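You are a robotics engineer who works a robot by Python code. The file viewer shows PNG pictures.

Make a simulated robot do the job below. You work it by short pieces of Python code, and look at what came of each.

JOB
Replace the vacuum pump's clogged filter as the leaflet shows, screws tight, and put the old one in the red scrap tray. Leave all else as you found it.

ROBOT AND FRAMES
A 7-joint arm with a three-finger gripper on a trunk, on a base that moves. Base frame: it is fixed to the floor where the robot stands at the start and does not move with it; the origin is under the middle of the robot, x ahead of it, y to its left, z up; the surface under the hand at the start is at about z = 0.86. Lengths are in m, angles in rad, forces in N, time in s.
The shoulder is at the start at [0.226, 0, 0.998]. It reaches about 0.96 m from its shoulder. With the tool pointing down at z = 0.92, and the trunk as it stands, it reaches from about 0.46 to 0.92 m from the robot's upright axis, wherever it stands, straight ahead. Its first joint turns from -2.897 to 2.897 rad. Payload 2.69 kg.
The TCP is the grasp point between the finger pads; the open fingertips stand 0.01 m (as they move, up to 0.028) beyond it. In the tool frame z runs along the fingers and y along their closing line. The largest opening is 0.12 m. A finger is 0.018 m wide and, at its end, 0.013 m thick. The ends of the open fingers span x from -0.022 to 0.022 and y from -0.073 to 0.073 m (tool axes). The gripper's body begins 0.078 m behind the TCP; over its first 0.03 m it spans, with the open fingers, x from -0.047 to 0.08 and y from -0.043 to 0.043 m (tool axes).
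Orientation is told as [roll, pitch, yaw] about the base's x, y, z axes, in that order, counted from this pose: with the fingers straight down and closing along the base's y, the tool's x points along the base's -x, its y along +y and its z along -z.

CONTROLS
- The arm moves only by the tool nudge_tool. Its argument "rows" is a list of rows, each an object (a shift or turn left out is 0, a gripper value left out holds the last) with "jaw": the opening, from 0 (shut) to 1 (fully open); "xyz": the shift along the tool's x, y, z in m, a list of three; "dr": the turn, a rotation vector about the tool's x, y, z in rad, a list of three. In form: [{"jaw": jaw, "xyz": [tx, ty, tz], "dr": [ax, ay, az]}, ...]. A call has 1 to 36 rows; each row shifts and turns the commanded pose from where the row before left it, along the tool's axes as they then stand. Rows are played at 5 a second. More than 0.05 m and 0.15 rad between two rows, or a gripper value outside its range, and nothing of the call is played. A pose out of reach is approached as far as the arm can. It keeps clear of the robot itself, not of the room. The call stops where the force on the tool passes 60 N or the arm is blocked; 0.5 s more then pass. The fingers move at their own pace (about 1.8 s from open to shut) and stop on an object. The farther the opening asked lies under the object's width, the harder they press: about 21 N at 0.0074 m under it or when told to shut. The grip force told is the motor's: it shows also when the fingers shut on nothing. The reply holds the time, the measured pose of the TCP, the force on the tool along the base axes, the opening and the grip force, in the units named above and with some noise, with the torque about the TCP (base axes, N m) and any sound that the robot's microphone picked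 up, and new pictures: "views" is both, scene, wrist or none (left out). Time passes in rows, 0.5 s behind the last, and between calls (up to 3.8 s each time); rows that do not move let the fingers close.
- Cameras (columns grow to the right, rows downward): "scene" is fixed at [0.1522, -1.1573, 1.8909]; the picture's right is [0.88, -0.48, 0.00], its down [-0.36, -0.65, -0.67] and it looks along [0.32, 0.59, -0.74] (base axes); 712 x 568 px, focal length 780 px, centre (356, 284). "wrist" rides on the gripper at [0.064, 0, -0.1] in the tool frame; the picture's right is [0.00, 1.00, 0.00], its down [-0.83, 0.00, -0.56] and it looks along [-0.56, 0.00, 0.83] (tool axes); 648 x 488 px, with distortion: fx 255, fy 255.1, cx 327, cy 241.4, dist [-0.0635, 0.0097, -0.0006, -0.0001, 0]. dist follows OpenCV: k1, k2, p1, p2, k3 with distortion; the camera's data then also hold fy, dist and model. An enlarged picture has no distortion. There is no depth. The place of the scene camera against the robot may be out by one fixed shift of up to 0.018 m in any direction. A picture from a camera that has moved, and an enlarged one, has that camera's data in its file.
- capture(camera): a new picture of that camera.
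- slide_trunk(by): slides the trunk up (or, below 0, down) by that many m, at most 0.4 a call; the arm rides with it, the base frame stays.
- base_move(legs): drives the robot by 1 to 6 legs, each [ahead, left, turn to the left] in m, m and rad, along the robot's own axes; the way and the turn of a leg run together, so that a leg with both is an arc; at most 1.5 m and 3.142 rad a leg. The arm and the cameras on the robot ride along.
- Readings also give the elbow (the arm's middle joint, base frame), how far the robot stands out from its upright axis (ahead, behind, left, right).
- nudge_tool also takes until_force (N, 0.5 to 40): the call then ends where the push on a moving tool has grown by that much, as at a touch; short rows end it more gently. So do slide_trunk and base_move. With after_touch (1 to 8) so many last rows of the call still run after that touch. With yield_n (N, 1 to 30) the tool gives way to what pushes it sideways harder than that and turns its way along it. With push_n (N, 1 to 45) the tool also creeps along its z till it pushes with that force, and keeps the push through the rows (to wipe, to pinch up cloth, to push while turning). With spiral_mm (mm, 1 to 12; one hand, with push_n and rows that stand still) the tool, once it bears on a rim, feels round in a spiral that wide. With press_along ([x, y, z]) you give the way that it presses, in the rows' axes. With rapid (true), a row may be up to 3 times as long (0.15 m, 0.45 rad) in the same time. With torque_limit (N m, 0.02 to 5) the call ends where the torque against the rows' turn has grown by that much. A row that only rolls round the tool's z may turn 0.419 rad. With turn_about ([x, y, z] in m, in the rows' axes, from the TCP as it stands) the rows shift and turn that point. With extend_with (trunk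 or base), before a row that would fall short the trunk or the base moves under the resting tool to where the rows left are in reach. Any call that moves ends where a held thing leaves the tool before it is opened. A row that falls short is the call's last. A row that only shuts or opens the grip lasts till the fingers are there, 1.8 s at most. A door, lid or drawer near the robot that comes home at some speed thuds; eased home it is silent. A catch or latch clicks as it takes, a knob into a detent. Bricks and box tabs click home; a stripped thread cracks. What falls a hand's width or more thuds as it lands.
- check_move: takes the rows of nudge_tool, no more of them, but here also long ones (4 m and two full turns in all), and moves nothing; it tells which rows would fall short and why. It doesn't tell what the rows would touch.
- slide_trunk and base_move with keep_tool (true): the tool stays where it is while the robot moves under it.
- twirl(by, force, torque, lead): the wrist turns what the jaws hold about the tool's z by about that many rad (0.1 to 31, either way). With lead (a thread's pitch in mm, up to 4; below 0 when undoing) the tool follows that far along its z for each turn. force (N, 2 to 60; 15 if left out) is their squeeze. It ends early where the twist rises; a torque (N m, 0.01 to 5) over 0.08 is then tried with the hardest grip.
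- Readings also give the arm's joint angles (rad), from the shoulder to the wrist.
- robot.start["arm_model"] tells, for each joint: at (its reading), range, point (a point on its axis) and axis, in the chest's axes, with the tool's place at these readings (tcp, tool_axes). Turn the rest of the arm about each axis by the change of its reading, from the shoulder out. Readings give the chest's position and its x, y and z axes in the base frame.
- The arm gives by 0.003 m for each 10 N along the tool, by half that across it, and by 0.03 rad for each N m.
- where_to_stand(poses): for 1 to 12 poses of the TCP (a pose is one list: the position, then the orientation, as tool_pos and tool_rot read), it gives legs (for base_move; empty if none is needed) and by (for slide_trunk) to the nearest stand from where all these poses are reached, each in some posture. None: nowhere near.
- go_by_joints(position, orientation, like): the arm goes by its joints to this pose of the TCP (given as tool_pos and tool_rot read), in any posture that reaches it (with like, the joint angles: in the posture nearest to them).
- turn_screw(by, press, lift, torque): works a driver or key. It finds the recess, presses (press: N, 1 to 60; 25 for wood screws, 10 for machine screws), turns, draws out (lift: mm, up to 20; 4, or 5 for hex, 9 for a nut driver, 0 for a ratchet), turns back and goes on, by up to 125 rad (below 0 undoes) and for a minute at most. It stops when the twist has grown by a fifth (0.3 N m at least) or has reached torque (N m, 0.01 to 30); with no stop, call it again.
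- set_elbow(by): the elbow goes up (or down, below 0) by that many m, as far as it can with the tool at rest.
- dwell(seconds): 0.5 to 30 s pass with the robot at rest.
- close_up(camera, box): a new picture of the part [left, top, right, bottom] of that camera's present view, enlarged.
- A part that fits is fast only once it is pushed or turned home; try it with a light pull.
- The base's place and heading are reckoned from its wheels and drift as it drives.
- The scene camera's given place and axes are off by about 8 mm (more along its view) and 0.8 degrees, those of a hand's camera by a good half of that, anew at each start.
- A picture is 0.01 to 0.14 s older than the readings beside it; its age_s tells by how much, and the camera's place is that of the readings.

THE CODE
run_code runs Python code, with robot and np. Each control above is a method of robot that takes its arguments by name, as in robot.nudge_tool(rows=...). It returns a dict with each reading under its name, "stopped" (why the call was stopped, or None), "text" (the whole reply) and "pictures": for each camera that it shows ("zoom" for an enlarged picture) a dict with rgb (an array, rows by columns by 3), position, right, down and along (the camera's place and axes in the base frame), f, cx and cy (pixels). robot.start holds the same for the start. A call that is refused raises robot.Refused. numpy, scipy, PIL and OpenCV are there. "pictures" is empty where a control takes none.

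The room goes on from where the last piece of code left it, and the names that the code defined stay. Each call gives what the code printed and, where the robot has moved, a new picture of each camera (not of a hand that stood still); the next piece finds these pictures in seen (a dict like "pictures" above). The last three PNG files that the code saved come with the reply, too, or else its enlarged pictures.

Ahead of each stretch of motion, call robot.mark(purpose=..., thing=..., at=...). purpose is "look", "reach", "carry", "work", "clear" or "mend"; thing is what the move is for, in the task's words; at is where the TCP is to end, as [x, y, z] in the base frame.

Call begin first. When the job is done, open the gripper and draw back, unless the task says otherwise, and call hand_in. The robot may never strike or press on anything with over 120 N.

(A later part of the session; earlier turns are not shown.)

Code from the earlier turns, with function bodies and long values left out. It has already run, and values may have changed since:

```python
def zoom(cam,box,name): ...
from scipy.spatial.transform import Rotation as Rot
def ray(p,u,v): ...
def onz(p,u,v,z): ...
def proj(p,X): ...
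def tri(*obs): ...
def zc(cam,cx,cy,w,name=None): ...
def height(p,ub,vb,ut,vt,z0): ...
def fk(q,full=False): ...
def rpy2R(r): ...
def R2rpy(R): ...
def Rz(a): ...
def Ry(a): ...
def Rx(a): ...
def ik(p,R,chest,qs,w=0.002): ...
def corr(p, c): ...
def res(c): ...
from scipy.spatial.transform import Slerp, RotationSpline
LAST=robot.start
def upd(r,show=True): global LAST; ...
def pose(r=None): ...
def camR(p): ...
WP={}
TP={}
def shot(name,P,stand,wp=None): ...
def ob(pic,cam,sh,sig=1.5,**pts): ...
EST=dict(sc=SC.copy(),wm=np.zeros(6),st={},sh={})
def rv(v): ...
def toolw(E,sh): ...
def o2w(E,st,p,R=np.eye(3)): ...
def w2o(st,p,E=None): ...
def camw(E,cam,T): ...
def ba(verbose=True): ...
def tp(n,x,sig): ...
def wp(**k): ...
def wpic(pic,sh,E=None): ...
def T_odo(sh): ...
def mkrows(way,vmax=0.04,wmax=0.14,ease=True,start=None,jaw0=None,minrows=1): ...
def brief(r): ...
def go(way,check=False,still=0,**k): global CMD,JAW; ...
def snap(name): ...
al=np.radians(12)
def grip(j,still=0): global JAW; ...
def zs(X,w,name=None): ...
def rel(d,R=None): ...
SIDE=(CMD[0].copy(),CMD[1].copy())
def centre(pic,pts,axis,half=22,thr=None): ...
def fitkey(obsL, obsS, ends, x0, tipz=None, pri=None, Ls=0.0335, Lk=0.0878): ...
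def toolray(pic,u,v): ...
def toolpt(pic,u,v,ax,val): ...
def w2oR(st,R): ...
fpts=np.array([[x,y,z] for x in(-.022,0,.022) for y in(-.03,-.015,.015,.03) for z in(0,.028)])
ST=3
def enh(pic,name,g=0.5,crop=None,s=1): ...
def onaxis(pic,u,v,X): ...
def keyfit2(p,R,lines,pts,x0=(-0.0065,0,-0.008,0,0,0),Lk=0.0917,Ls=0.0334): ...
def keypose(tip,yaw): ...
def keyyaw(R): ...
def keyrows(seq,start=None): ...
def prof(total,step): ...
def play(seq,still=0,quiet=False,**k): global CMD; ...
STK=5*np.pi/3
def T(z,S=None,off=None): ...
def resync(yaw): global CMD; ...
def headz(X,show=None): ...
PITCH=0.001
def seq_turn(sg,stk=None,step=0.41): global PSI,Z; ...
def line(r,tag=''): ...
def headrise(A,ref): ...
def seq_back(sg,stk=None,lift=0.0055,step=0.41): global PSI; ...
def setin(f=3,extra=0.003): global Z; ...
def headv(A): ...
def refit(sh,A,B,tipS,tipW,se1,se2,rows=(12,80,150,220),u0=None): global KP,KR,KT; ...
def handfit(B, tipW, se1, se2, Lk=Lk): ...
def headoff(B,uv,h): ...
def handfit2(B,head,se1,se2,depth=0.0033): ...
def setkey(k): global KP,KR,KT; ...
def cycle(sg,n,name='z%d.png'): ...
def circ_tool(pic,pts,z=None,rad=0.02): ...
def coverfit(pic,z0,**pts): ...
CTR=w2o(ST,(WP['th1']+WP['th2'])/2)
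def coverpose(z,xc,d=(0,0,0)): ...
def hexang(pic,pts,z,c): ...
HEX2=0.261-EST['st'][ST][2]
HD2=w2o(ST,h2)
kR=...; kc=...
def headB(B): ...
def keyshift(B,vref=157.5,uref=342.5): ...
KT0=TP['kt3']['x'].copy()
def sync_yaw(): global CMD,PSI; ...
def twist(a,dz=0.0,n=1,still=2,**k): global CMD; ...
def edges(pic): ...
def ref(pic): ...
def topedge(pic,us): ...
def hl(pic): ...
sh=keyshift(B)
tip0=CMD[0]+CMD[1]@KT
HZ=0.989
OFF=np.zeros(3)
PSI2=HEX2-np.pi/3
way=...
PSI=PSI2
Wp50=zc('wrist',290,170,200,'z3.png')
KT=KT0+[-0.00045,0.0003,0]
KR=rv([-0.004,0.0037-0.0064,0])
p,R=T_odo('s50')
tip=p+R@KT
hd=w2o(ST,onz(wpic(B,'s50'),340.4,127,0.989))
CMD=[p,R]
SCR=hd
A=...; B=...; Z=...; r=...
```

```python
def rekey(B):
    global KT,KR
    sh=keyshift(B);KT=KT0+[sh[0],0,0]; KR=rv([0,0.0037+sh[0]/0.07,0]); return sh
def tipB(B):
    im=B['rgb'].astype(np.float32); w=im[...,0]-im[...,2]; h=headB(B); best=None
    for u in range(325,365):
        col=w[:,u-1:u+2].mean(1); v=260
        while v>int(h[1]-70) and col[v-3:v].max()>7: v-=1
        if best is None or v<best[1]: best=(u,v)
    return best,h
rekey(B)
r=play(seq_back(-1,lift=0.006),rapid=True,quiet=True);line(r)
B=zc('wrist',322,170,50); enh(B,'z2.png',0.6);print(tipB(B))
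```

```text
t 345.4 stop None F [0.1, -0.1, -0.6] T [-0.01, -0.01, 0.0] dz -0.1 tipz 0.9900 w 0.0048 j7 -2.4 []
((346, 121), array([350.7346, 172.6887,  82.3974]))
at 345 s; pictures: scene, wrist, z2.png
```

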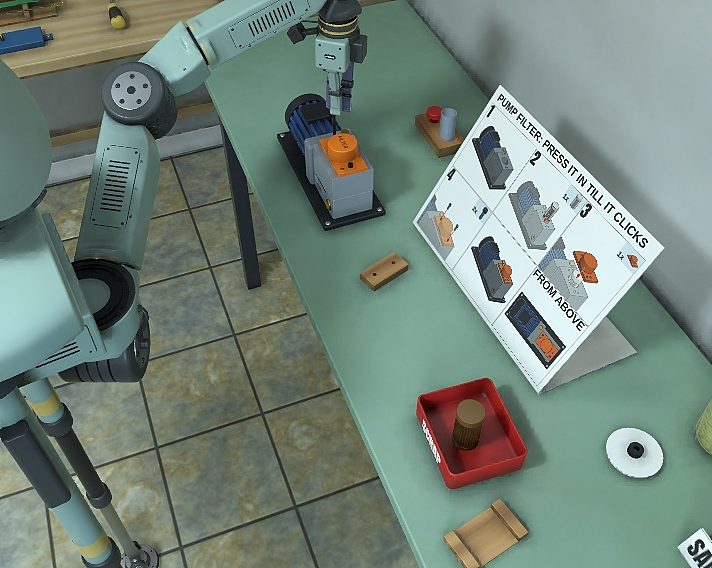

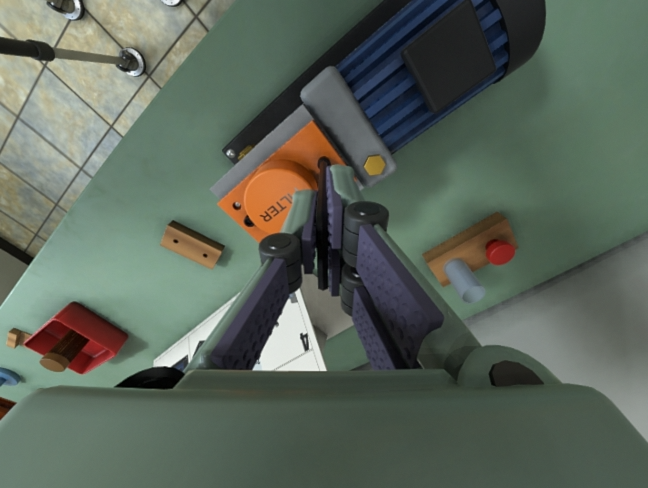

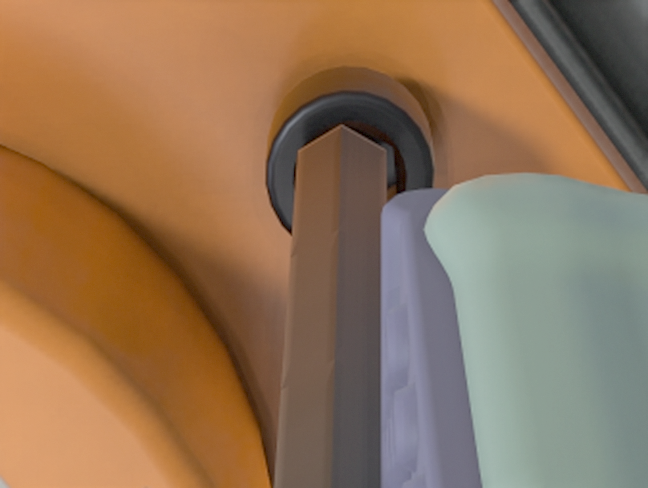

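```python
def servo(B,gap=0.0027,gain=0.7):
    global OFF,KT,KR
    (u,v),h=tipB(B); tv=v+3+48
    d=np.array([((tv-4.8e3*gap)-h[1])/17.6e3,(h[0]-343)/17.6e3,0])
    if np.abs(d).max()>0.002 or not 75<h[2]<90: print('  odd picture',u,v,h); return False
    sx=(148-tv)/17.6e3; old=KT.copy()
    KT=KT0+[sx,0,0];KR=rv([0,0.0037+sx/0.07,0])
    OFF=OFF+CMD[1]@(d*gain+KT-old);OFF[2]=0;print('  servo mm',(d*1000).round(2),'key shift %.1f'%(sx*1000),'OFF',(OFF*1000).round(1)); return True
TOT=STK
for i in range(3):
    if not servo(B) or not setin(): break
    Z-=0.0004
    r=play(seq_turn(-1)+seq_back(-1,lift=0.0064,stk=STK if i<2 else STK),rapid=True,quiet=True);Z+=0.0004;TOT+=STK
    line(r);B=zc('wrist',322,170,50); enh(B,'z%d.png'%(1+i),0.6)
    if r['stopped']: break
print(TOT)
```

```text
servo mm [-0.78  0.44  0.  ] key shift -1.4 OFF [ 0.6 -0.2  0. ]
  in: touched True tipz 0.9839 d -0.1 F [0.3, -0.2, 0.0] xy [0.  1.1] rot [6. 3. 1.] t 346.9
 t 353.5 stop None F [0.9, -0.8, -0.9] T [0.02, 0.01, -0.03] dz 0.2 tipz 0.9894 w 0.0048 j7 -2.395 []
  servo mm [-0.81  0.78  0.  ] key shift -1.2 OFF [ 1.3 -0.1  0. ]
  in: touched True tipz 0.9835 d 0.4 F [0.0, 0.3, 0.3] xy [-2.5  1.2] rot [ 3.  5. -0.] t 355.1
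 t 361.5 stop None F [-0.5, 0.0, -0.4] T [0.02, 0.0, 0.01] dz -1.3 tipz 0.9875 w 0.0048 j7 -2.386 []
  servo mm [-0.97 -0.35  0.  ] key shift -0.1 OFF [0.8 0.1 0. ]
  in: touched True tipz 0.9824 d -0.3 F [0.3, -0.3, 1.0] xy [-0.6  0.7] rot [ 6.  1. -2.] t 363.1
 t 369.4 stop None F [1.0, 0.2, -0.5] T [0.02, -0.03, 0.01] dz 0.6 tipz 0.9883 w 0.0048 j7 -2.407 []
20.943951023931955
at 369 s; pictures: scene, wrist, z1.png, z2.png, z3.png
```

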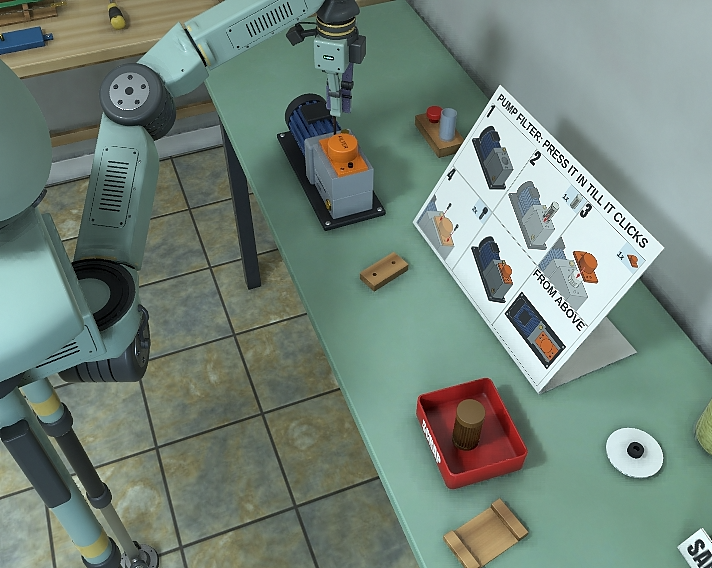

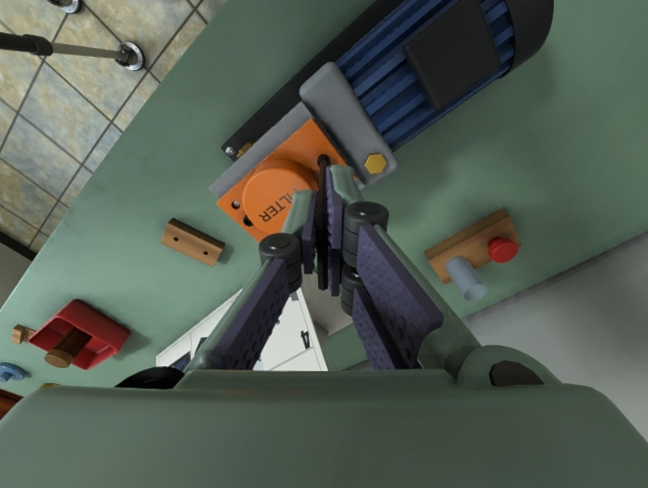

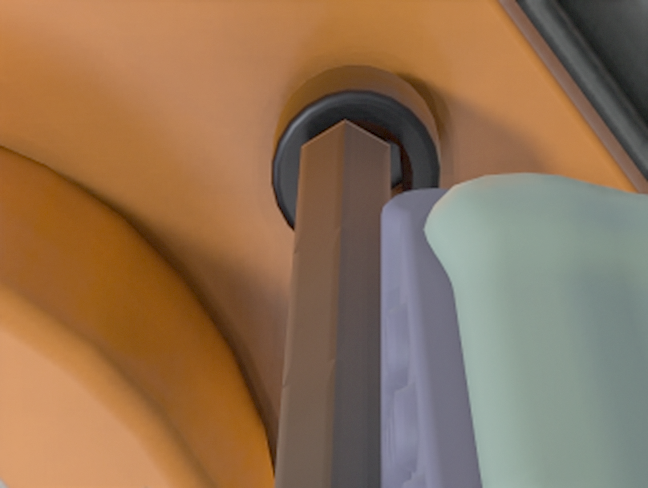

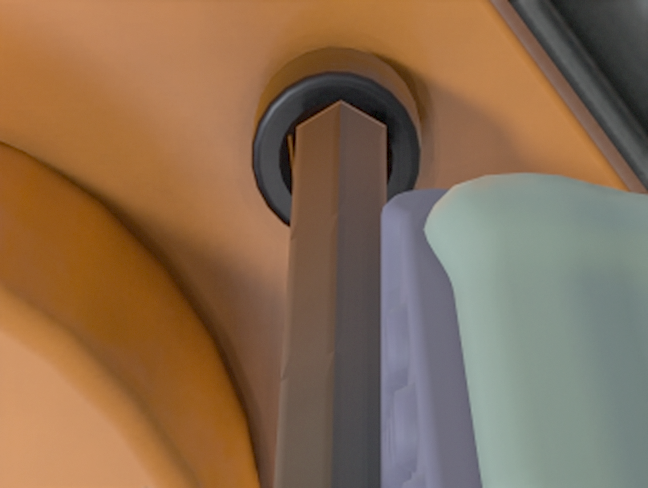

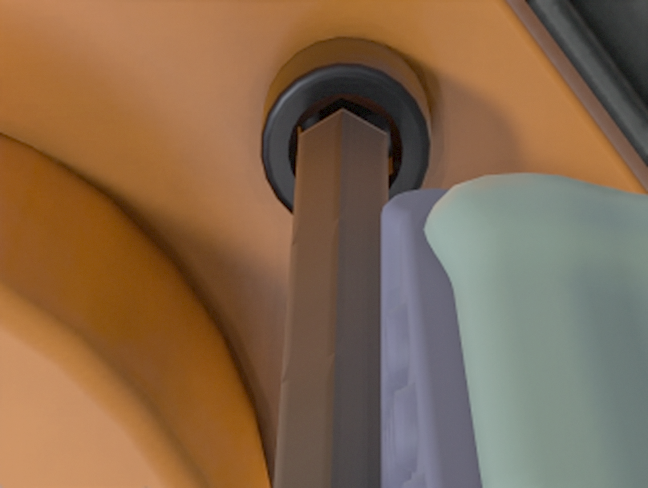

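```python
if servo(B) and setin():
    Z-=0.0006; P0=PSI
    angs=np.r_[np.cumsum([0.07]+[0.145]*22),3.26+np.cumsum([0.11]*13)]
    seq=[(T(Z-a*PITCH/2/np.pi),P0-a) for a in angs]
    r=play(seq,torque_limit=0.2,quiet=True)
    PSI=P0-3.0; Z-=0.0007
    sync_yaw();line(r);print('turned',P0-PSI,PSI)
    B=zc('wrist',322,170,50); enh(B,'z2.png',0.6);print(keyshift(B))
```

```text
servo mm [0.01 0.18 0.  ] key shift -0.6 OFF [ 1.2 -0.2  0. ]
  in: touched True tipz 0.9818 d 0.2 F [-0.4, -0.1, 0.9] xy [-1.5  0.3] rot [1. 2. 1.] t 371.1
 t 379.2 stop stopped in row 36: the torque grew by the amount asked; the commanded pose is now the measured one F [0.3, 0.6, 1.5] T [0.02, 0.03, 0.01] dz 1.4 tipz 0.9818 w 0.0048 j7 2.19 []
turned 4.640640717076559 -5.430195764814878
[-0.0016  0.0005  0.    ]
at 379 s; pictures: scene, wrist, z2.png
```

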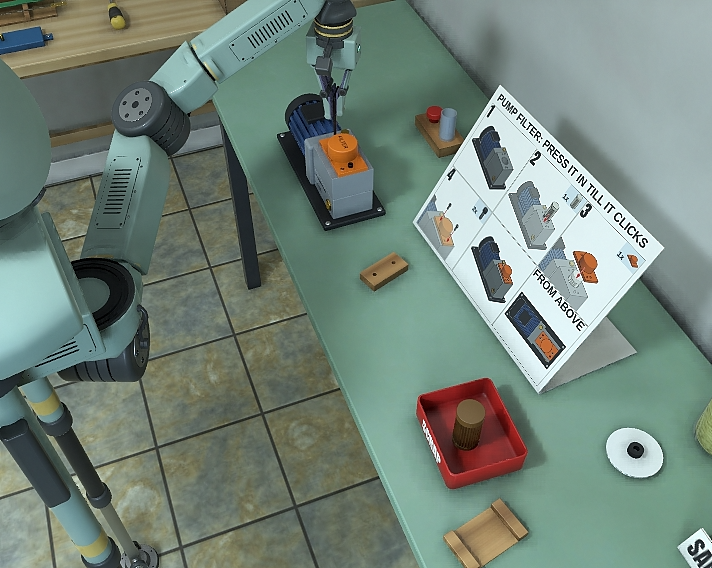

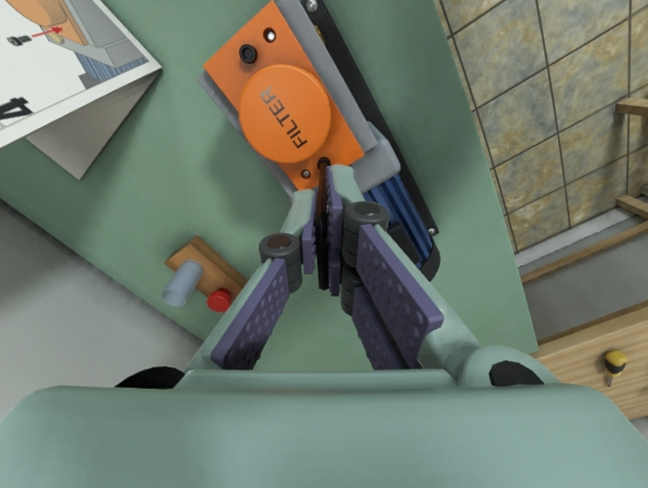

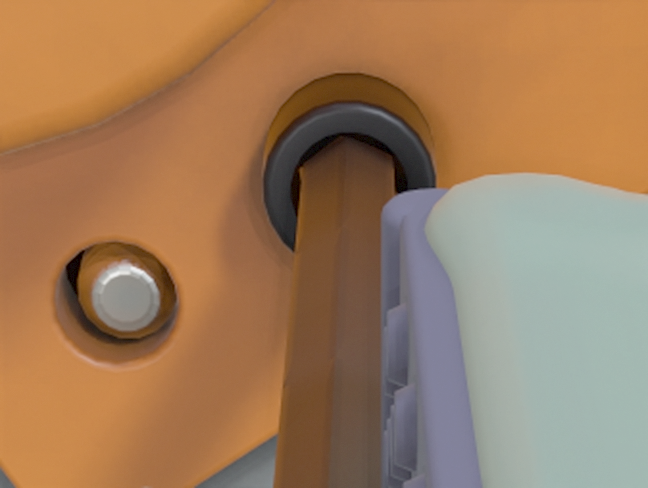

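```python
rekey(B);CMD=list(pose());print(keyyaw(CMD[1]))
r=twist(0.36,0.001,n=7,still=0)
for i in range(4):
    if r['ft_torque'][2]>0.455 or r['gripper_width']>0.0068 or 'heard' in r['text']: break
    r=twist(0.05,still=0)
B=zc('wrist',322,170,50); enh(B,'z2.png',0.6);Be=zc('wrist',322,240,150,'z3.png')
```

```text
0.8529618417530719
yaw 0.512 T [-0.22, -0.2, 0.47] F [0.2, 0.9, 2.2] w 0.0059 g 19.6 []
at 381 s; pictures: scene, wrist, z2.png, z3.png
```

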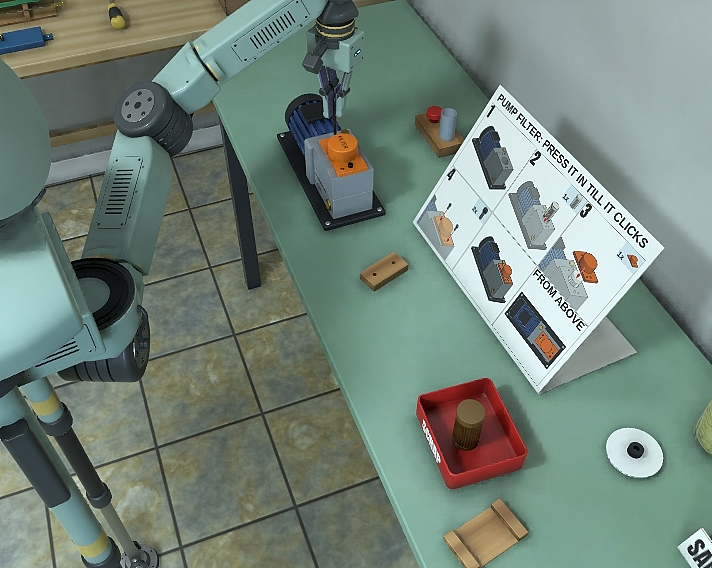

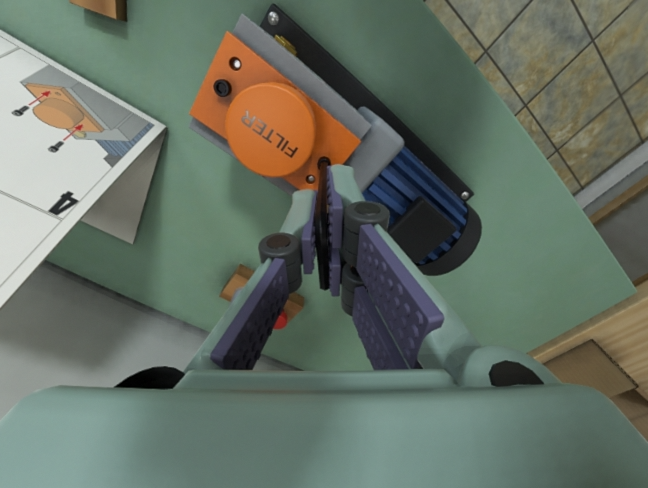

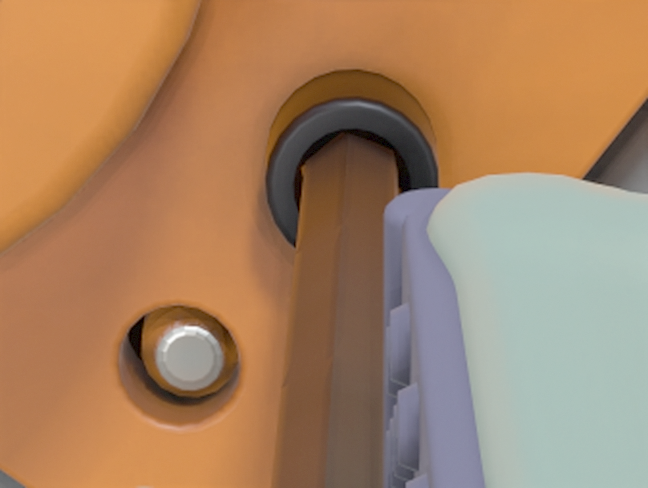

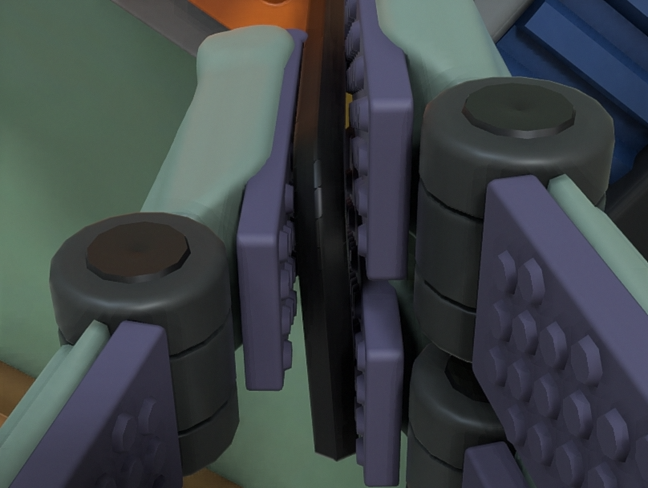

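```python
r=twist(-0.065,still=0)
if r['ft_torque'][2]>0.12: r=twist(-0.03,still=0)
CMD=list(pose());tip0=CMD[0]+CMD[1]@KT;PSI=keyyaw(CMD[1])-2*np.pi
robot.mark(purpose='carry',thing='hex key',at=[0.597,-0.372,0.943])
way=[keypose(tip0+[0,0,0.008],PSI),keypose([tip0[0],tip0[1],1.022],-4.76)]
r=go(way,vmax=0.015);PSI=-4.76
W60=snap('s60');Wk60=zc('wrist',324,200,240,'z1.png');G60=zs(CTR,75,'z2.png');Bt=zc('wrist',322,170,50);enh(Bt,'z3.png',0.6)
print(LAST['robot x, y, heading'])
```

```text
yaw 0.559 T [0.08, -0.05, -0.01] F [0.4, 0.8, 1.7] w 0.0053 g 19.5 []
t 383.7 stop None pos [ 0.6522 -0.1256  1.1048] rot [0.005, 0.019, 1.532] F [-0.1, 0.4, 0.1] T [0.0, -0.01, -0.02] w 0.0053 g 19.9 
 q [-1.009, 2.084, 1.421, 0.874, 1.222, 2.004, 1.625] dev mm [ 2.4  1.8 -0. ] mrad [0.3 5.  8.7]
  ["joints allow a turn about the tool's z of: [1.396, -4.538]"]
[-0.0919, -0.4074, 0.002]
at 384 s; pictures: scene, wrist, z1.png, z2.png, z3.png
```

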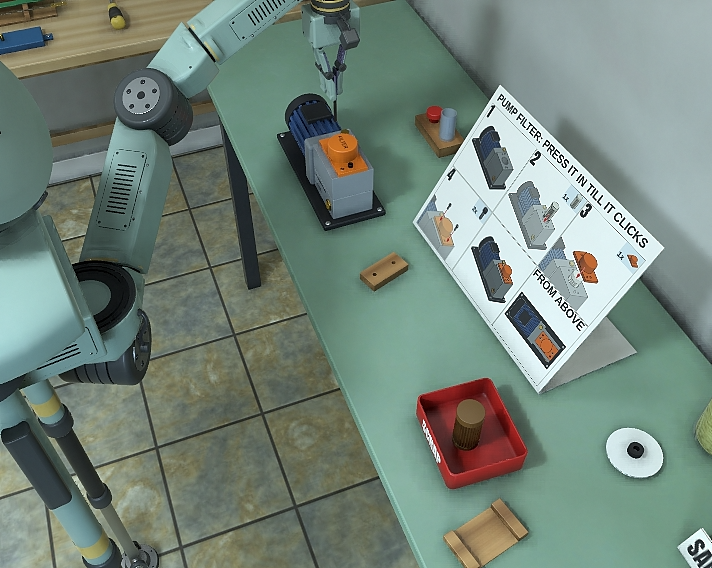

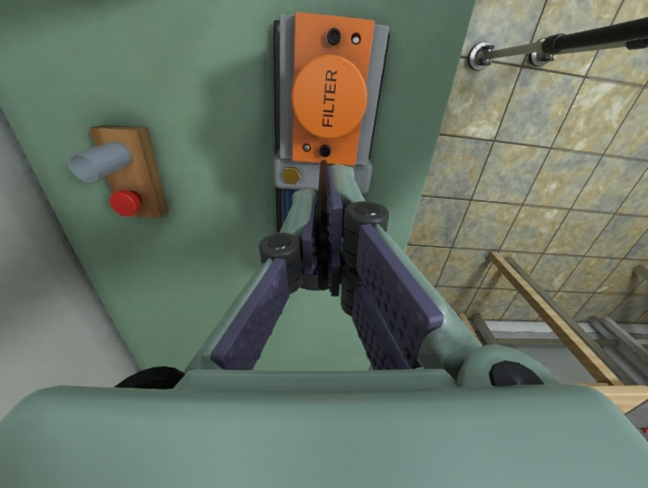

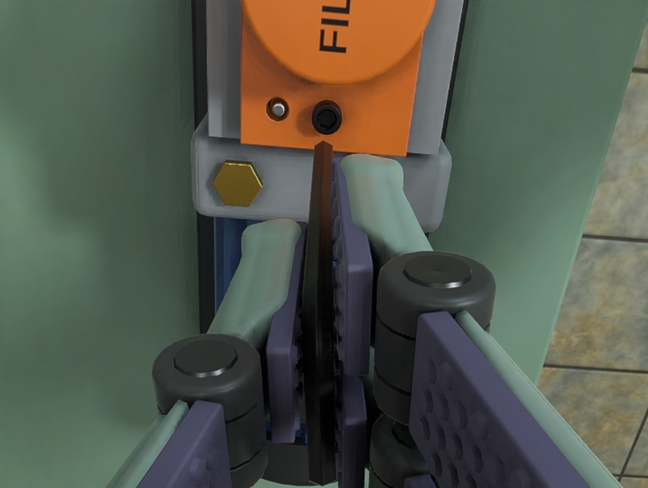

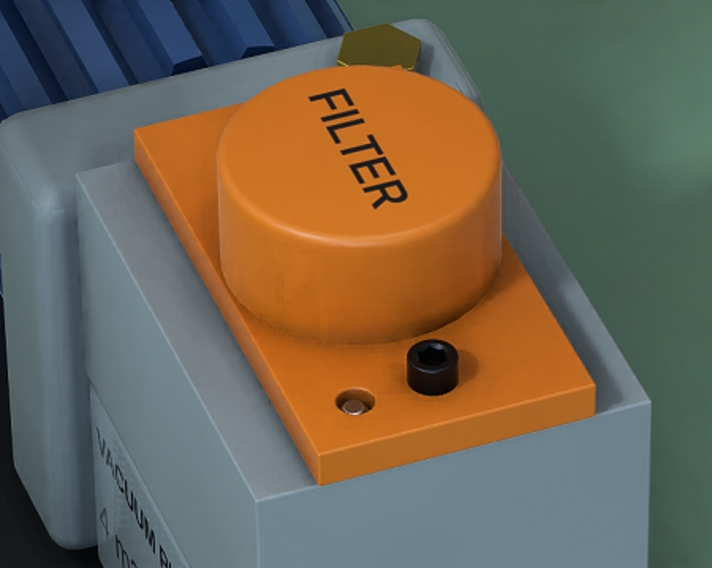

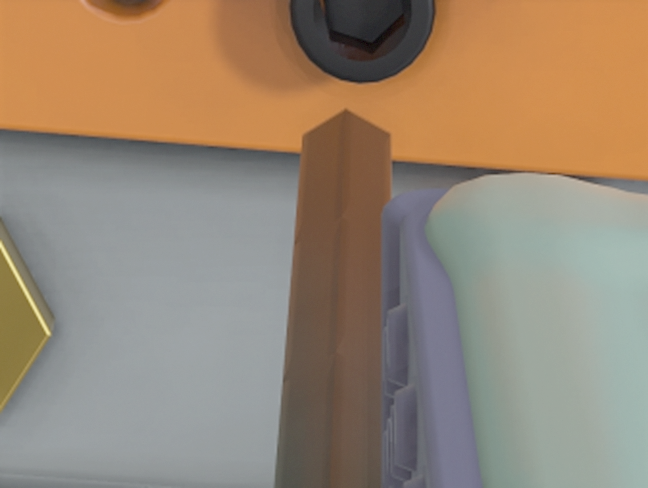

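```python
KT=KT0+[(148-158)/17.6e3,0.0001,0];KR=rv([0,0.0037-0.0006/0.07,0])
r=upd(robot.base_move(legs=[[-0.06,-0.183,0]]),False);CMD=list(pose(r));brief(r);print(r['robot x, y, heading'])
ST=4;EST['st'][4]=EST['st'][3].copy()
W61=snap('s61');uv=proj(wpic(W61,'s61'),(WP['h1_2']+WP['h2_2'])/2);Wk61=zc('wrist',uv[0],uv[1],130,'z1.png');G61=zs(CMD[0]+CMD[1]@KT,90,'z2.png')
```

```text
t 385.9 stop None pos [ 0.5918 -0.3043  1.1038] rot [0.004, 0.021, 1.528] F [0.2, -0.6, 0.3] T [0.01, -0.01, 0.02] w 0.0053 g 19.3 
 q [-1.009, 2.084, 1.421, 0.874, 1.222, 2.004, 1.628] dev mm [0. 0. 0.] mrad [0. 0. 0.]
[-0.1502, -0.5892, 0.001]
at 386 s; pictures: scene, wrist, z1.png, z2.png
```

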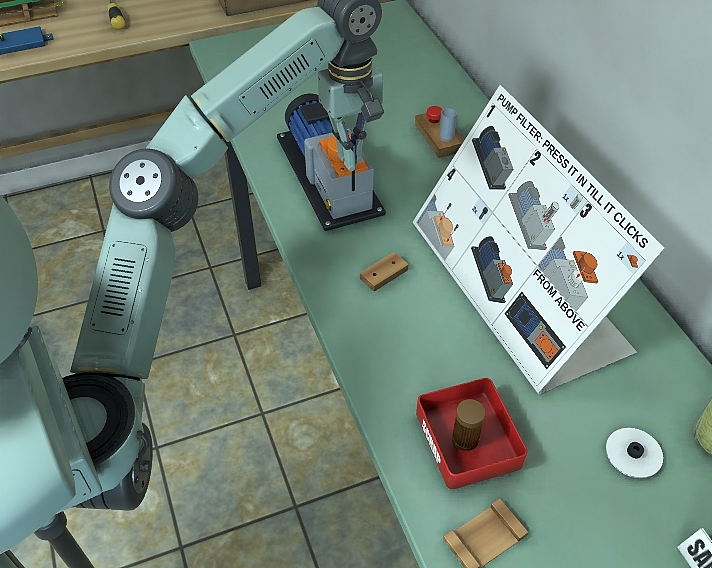

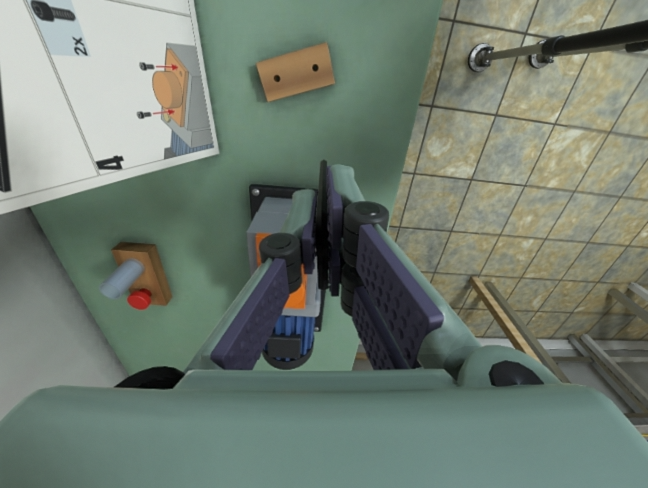

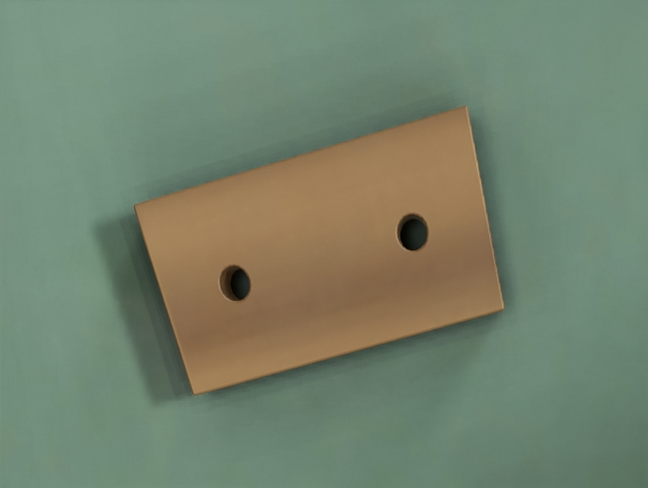

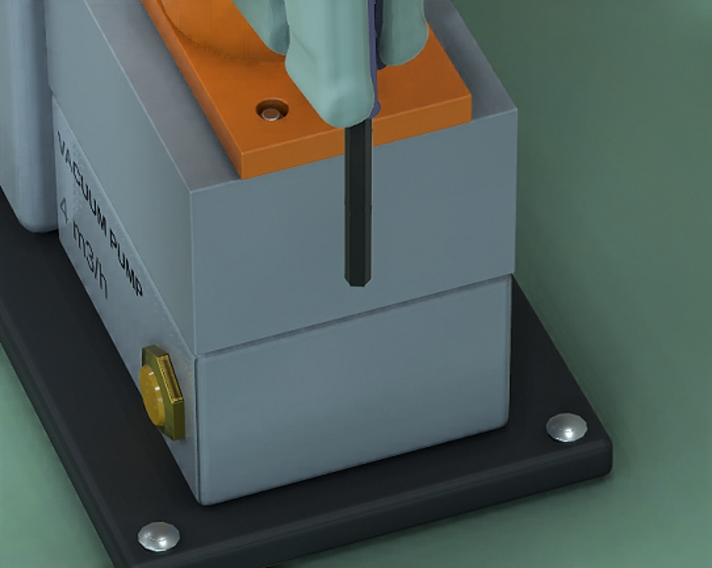

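```python
Hs=zc('scene',385,273,70,'z3.png')
ob(Wk61,'w','s61',1.5,h1_2=(412.5,231.5),h2_2=(235,283),hA_2=(503,309),hB_2=(467,107),hC_2=(135,206),hD_2=(194,394))
tp('kt4',KT,[.0004,.0004,.0008]);ob(G61,'s','s61',1.5,kt4=(358,279));ob(Bt,'w','s61',2,kt4=(346,158))
ba()
KT=TP['kt4']['x'].copy();H1=w2o(ST,WP['h1_2']);print(KT,H1)
CMD=list(T_odo('s61'));tip0=CMD[0]+CMD[1]@KT
way=[keypose([0.596,-0.365,0.95],PSI),keypose(H1+[0,0,0.005],PSI)]
r=go(way,vmax=0.03,still=1)
W62=snap('s62');B=zc('wrist',322,170,50); enh(B,'z2.png',0.8);A=zs(H1+[0,0,0.004],40,'z1.png')
```

```text
rms 0.29 0.45 sc [-0.0087  0.0037 -0.0011 -0.0214 -0.0055 -0.0051] wm [-0.0042  0.002   0.0015 -0.0034  0.0021  0.    ] st {1: array([ 0.0006, -0.0011,  0.0017]), 2: array([-0.0007, -0.0022,  0.0002]), 3: array([ 0.0005, -0.0008,  0.0024]), 4: array([-0.0003, -0.0016,  0.0068])}
bad []
[0.0064 0.0005 0.0824] [ 0.5977 -0.3779  0.8756]
t 387.7 stop None pos [ 0.5984 -0.3716  0.9617] rot [0.003, 0.006, 1.521] F [0.6, 0.6, -0.5] T [0.01, -0.02, 0.01] w 0.0053 g 19.6 
 q [-1.129, 1.911, 1.447, 1.388, 1.246, 1.747, 1.312] dev mm [-0.1 -0.5 -1.3] mrad [-1.   3.1 -2.2]
  ["joints allow a turn about the tool's z of: [1.745, -4.363]"]
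at 388 s; pictures: scene, wrist, z3.png, z2.png, z1.png
```

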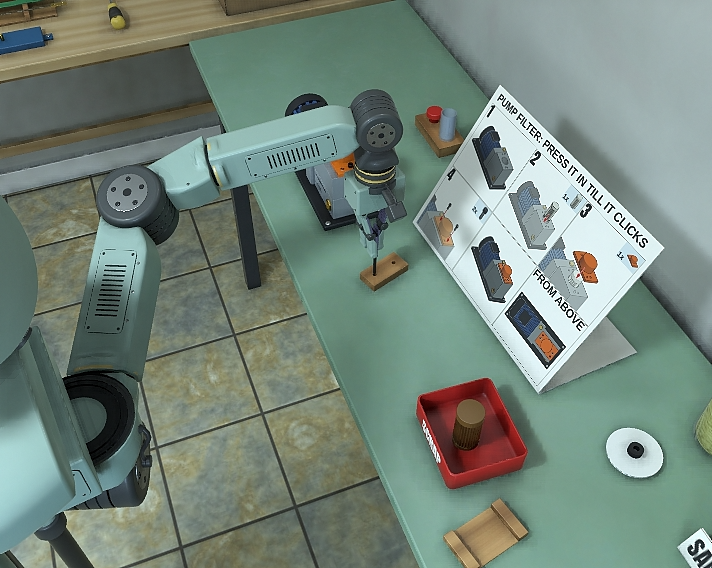

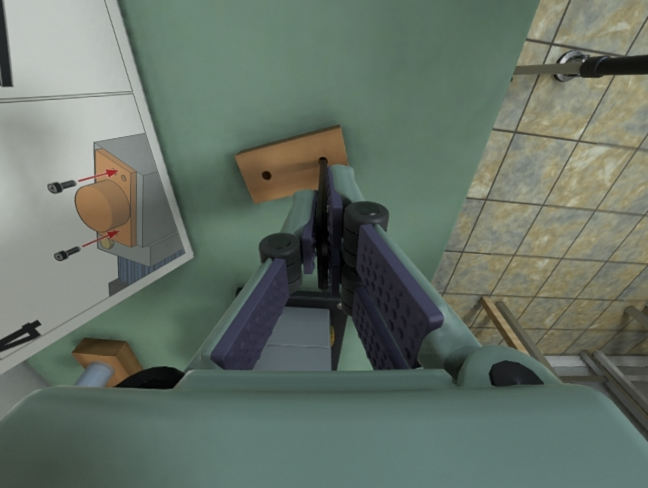

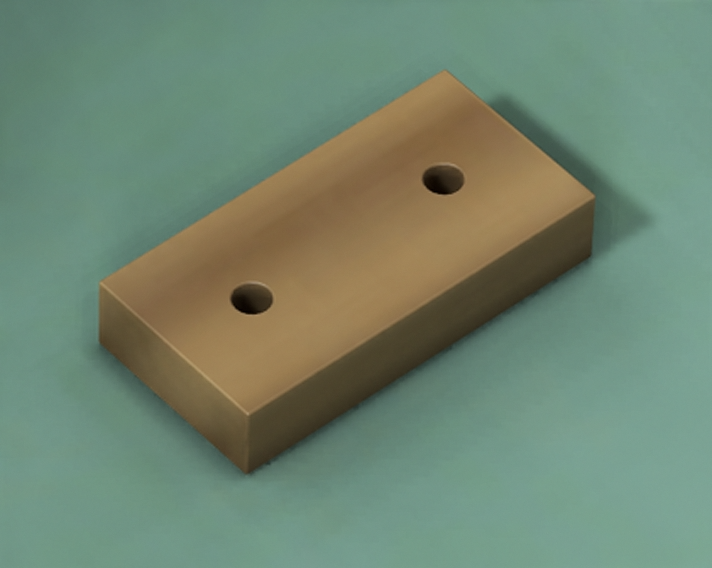

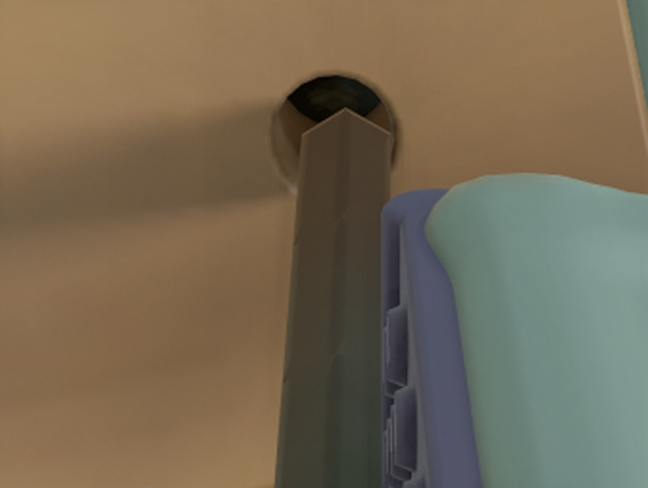

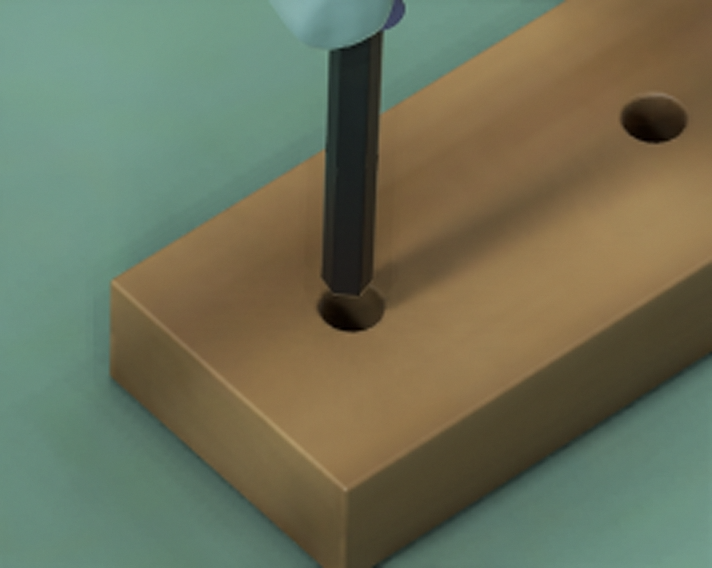

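```python
d=CMD[1]@np.array([0,-0.0005,0]);d[2]=0
r=go([rel(d+[0,0,-0.002]),rel(d+[0,0,-0.0205])],vmax=0.0035,ease=False,until_force=3)
p,R=pose();print('tip',p+R@KT)
if (p+R@KT)[2]<0.864:
    robot.mark(purpose='clear',thing='hex key',at=[float(v) for v in CMD[0]+[0,0,0.05]])
    rows,poses=mkrows([(CMD[0]+[0,0,0.05],CMD[1],0.3)],vmax=0.03,jaw0=0.22)
    r=upd(robot.nudge_tool(rows=[dict(jaw=0.22)]+rows),False);JAW=0.3;CMD=list(poses[-1]);brief(r)
    W63=snap('s63');Wk63=zc('wrist',324,190,200,'z1.png');G63=zs(H1+[0,0,0.045],100,'z2.png')
```

```text
t 389.3 stop None pos [ 0.5993 -0.3714  0.9426] rot [0.003, 0.006, 1.521] F [0.5, 0.2, -1.1] T [0.04, -0.03, 0.01] w 0.0053 g 19.2 
 q [-1.134, 1.887, 1.464, 1.414, 1.265, 1.719, 1.304] dev mm [ 0.3 -0.3  0.1] mrad [-1.   3.1 -2.2]
  ["joints allow a turn about the tool's z of: [1.745, -4.363]"]
tip [ 0.5982 -0.3783  0.8603]
t 391.0 stop None pos [ 0.5982 -0.3727  0.9924] rot [0.003, 0.008, 1.521] F [0.7, -0.8, 0.0] T [0.0, 0.05, 0.01] w 0.0358 g 0.0 
 q [-1.108, 1.948, 1.421, 1.33, 1.222, 1.794, 1.332] dev mm [-0.8 -1.6 -0.1] mrad [-3.   3.1 -2.2]
  ["joints allow a turn about the tool's z of: [1.571, -4.363]"]
at 391 s; pictures: scene, wrist, z1.png, z2.png
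```

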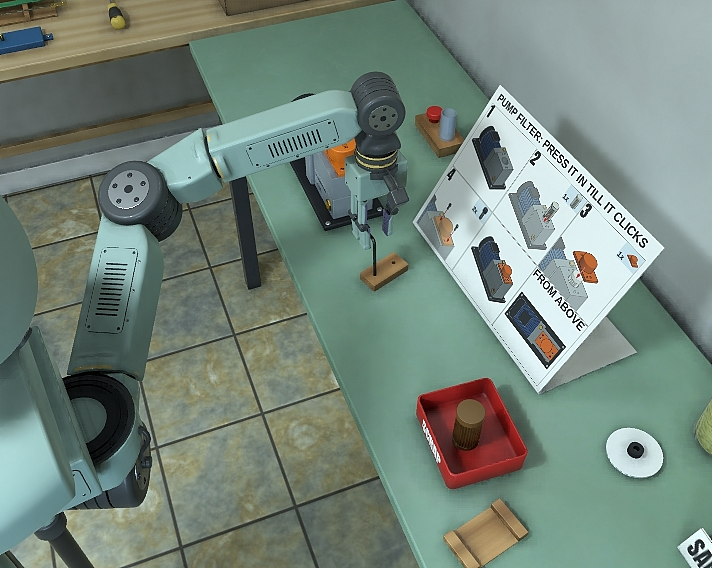

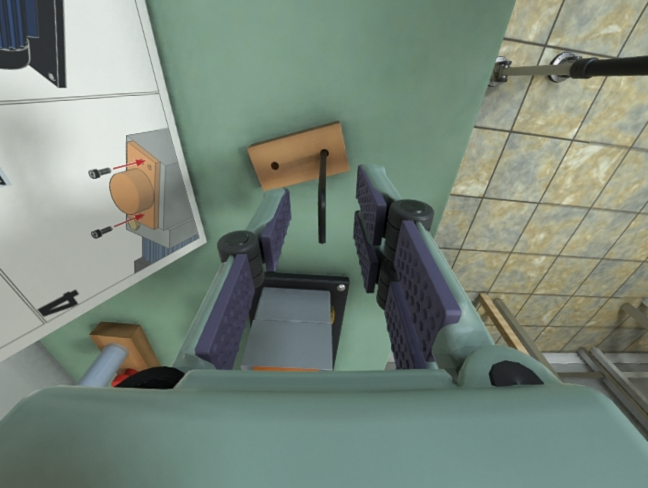

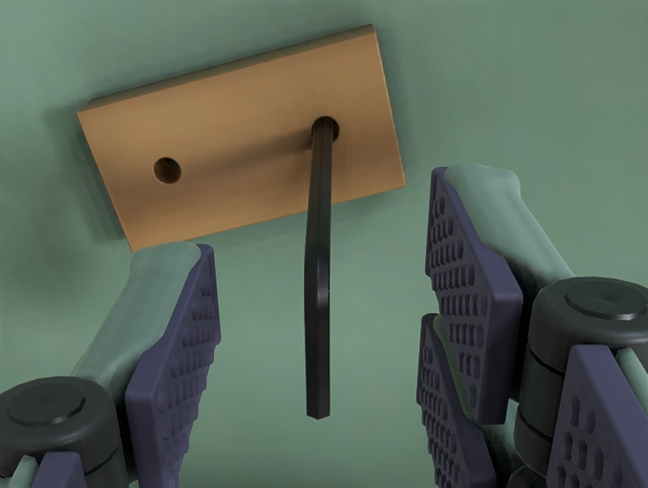

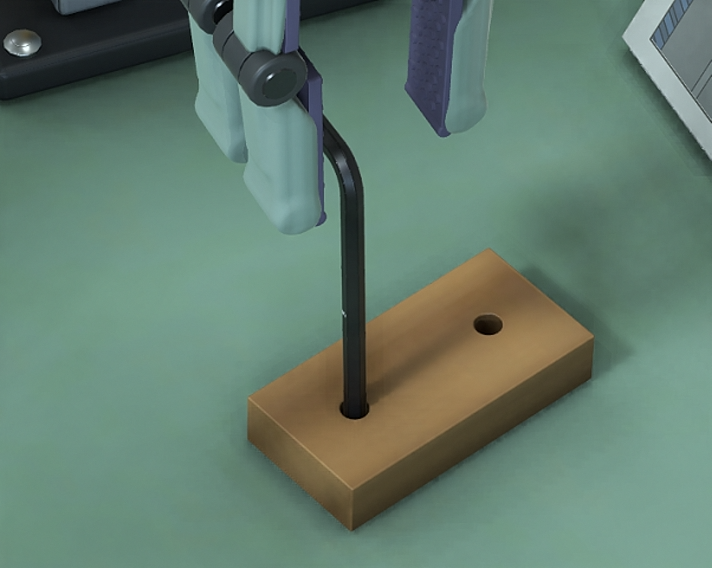

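```python
ob(Wk63,'w','s63',1.5,h1_2=(325.5,130),h2_2=(167.5,170),hA_2=(405,186),hB_2=(376,33),hC_2=(77,113));ba(False)
Ks=wpic(G63,None);K4=wpic(Wk63,'s63')
sl=centre(G63,[(355,385),(354,340),(353,270),(352,215)],0,18);print(sl)
kc,kR=fitkey([(Ks,*a[:2]) for a in sl]+[(K4,322,150),(K4,319,220)],[(K4,317,330),(K4,318,390),(Ks,330,138)],[(K4,318.5,413,'s')],(kc,kR),pri=lambda c,R,L:[(c+R[:,2]*L)[2]-0.860,(L-0.0917)*0.5],Lk=0.0917,Ls=0.033)
print(kc,kR)
def sidepose(kc,kR):
    kc_o=w2o(ST,kc);K=w2oR(ST,kR); up=-K[:,2]; y=-K[:,0]; n=np.cross(up,y)  # level, away from the robot
    x=up*np.cos(al)+n*np.sin(al); z=np.cross(x,y); R=np.array([x,y,z]).T
    tip=kc_o+K[:,2]*0.0917
    return tip-R@np.array([-0.0555,0,0.0325]),R
SG,Rs=sidepose(kc,kR);print(SG,R2rpy(Rs),Rs.T@(-w2oR(ST,kR)[:,2]),SIDE[0],R2rpy(SIDE[1]))
CMD=list(T_odo('s63'))
pre=SG-Rs[:,2]*0.028+[0,0,0.008]
sl_=Slerp([0,1],Rot.from_matrix([CMD[1],Rs]))
way=[((0.572,-0.373,1.012),sl_(0.35).as_matrix(),0.3),(pre+[-0.004,0,0.035],sl_(0.8).as_matrix(),0.3),(pre,Rs,0.3)]
rows,poses=mkrows(way,wmax=0.12)
kc_o=w2o(ST,kc);kR_o=w2oR(ST,kR)
keypts=np.array([kc_o+kR_o[:,2]*t for t in np.linspace(0,.07,15)]+[kc_o+kR_o[:,0]*t for t in np.linspace(0,.034,8)])
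print([round(float(min(np.linalg.norm(keypts-(p+R@f),axis=1).min() for f in fpts)),3) for p,R in poses])
go(way,check=True,wmax=0.12)
```

```text
[[354.7708 385.5     22.0558]
 [354.2678 340.5     22.4983]
 [353.3221 270.5     23.1178]
 [352.3814 215.5     23.3111]]
res mm [ 0.03  0.04  0.01 -0.06 -0.02 -0.07  0.03  0.04 -0.19 -0.01  0.03  0.02 -0.05  0.03  0.08  0.16] Ls 0.03253590628016525 Lk 0.09201066735438436
[ 0.5994 -0.3712  0.9518] [[ 0.041   0.999  -0.0158]
 [ 0.9956 -0.0422 -0.0837]
 [-0.0843 -0.0123 -0.9964]]
[ 0.579  -0.3715  0.9215] [ 0.3671  1.3337 -2.8317] [ 0.9781  0.     -0.2079] [ 0.5771 -0.3758  0.9203] [0.     1.3614 3.0916]
[0.021, 0.023, 0.026, 0.029, 0.031, 0.032, 0.033, 0.033, 0.03, 0.028, 0.026, 0.025, 0.026, 0.023, 0.021, 0.021, 0.016, 0.016]
18 rows every row is in reach
at 391 s; pictures: scene, wrist
```

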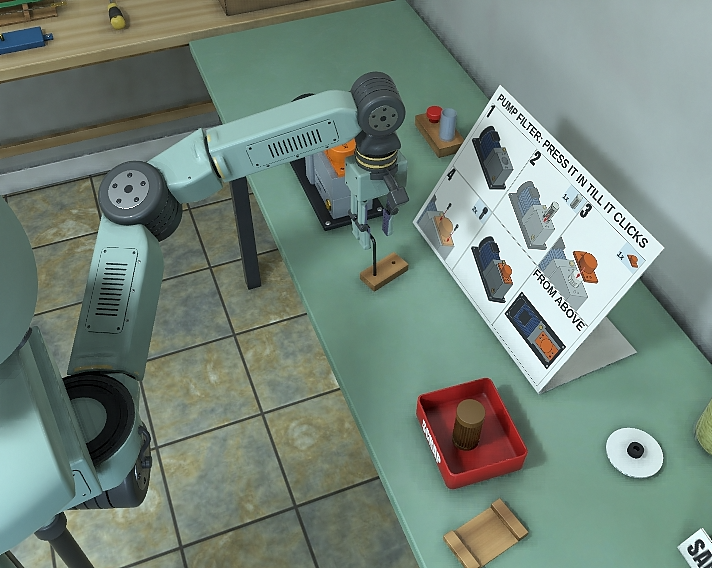

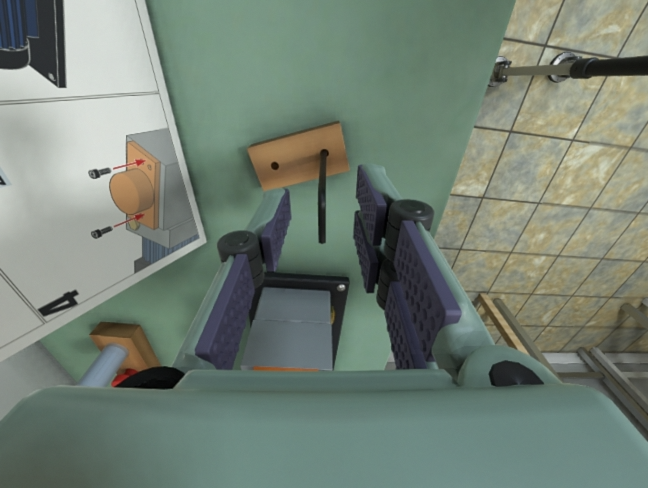

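```python
robot.mark(purpose='reach',thing='hex key',at=[float(v) for v in SG])
r=go(way,wmax=0.12,still=1)
W64=snap('s64'); Wk64=zc('wrist',300,215,230,'z1.png'); G64=zs(H1+[0,0,0.035],90,'z2.png')
```

```text
t 395.0 stop None pos [ 0.5522 -0.3683  0.9345] rot [0.365, 1.342, -2.836] F [0.2, -0.7, 0.1] T [0.0, 0.0, 0.02] w 0.0358 g 0.1 
 q [-1.92, 1.182, 1.445, 2.36, 2.283, 0.648, -0.572] dev mm [ 0.5  1.4 -1.1] mrad [ 3.  -7.8 -2.2]
  ["joints allow a turn about the tool's z of: [4.363, -2.967]"]
at 395 s; pictures: scene, wrist, z1.png, z2.png
```

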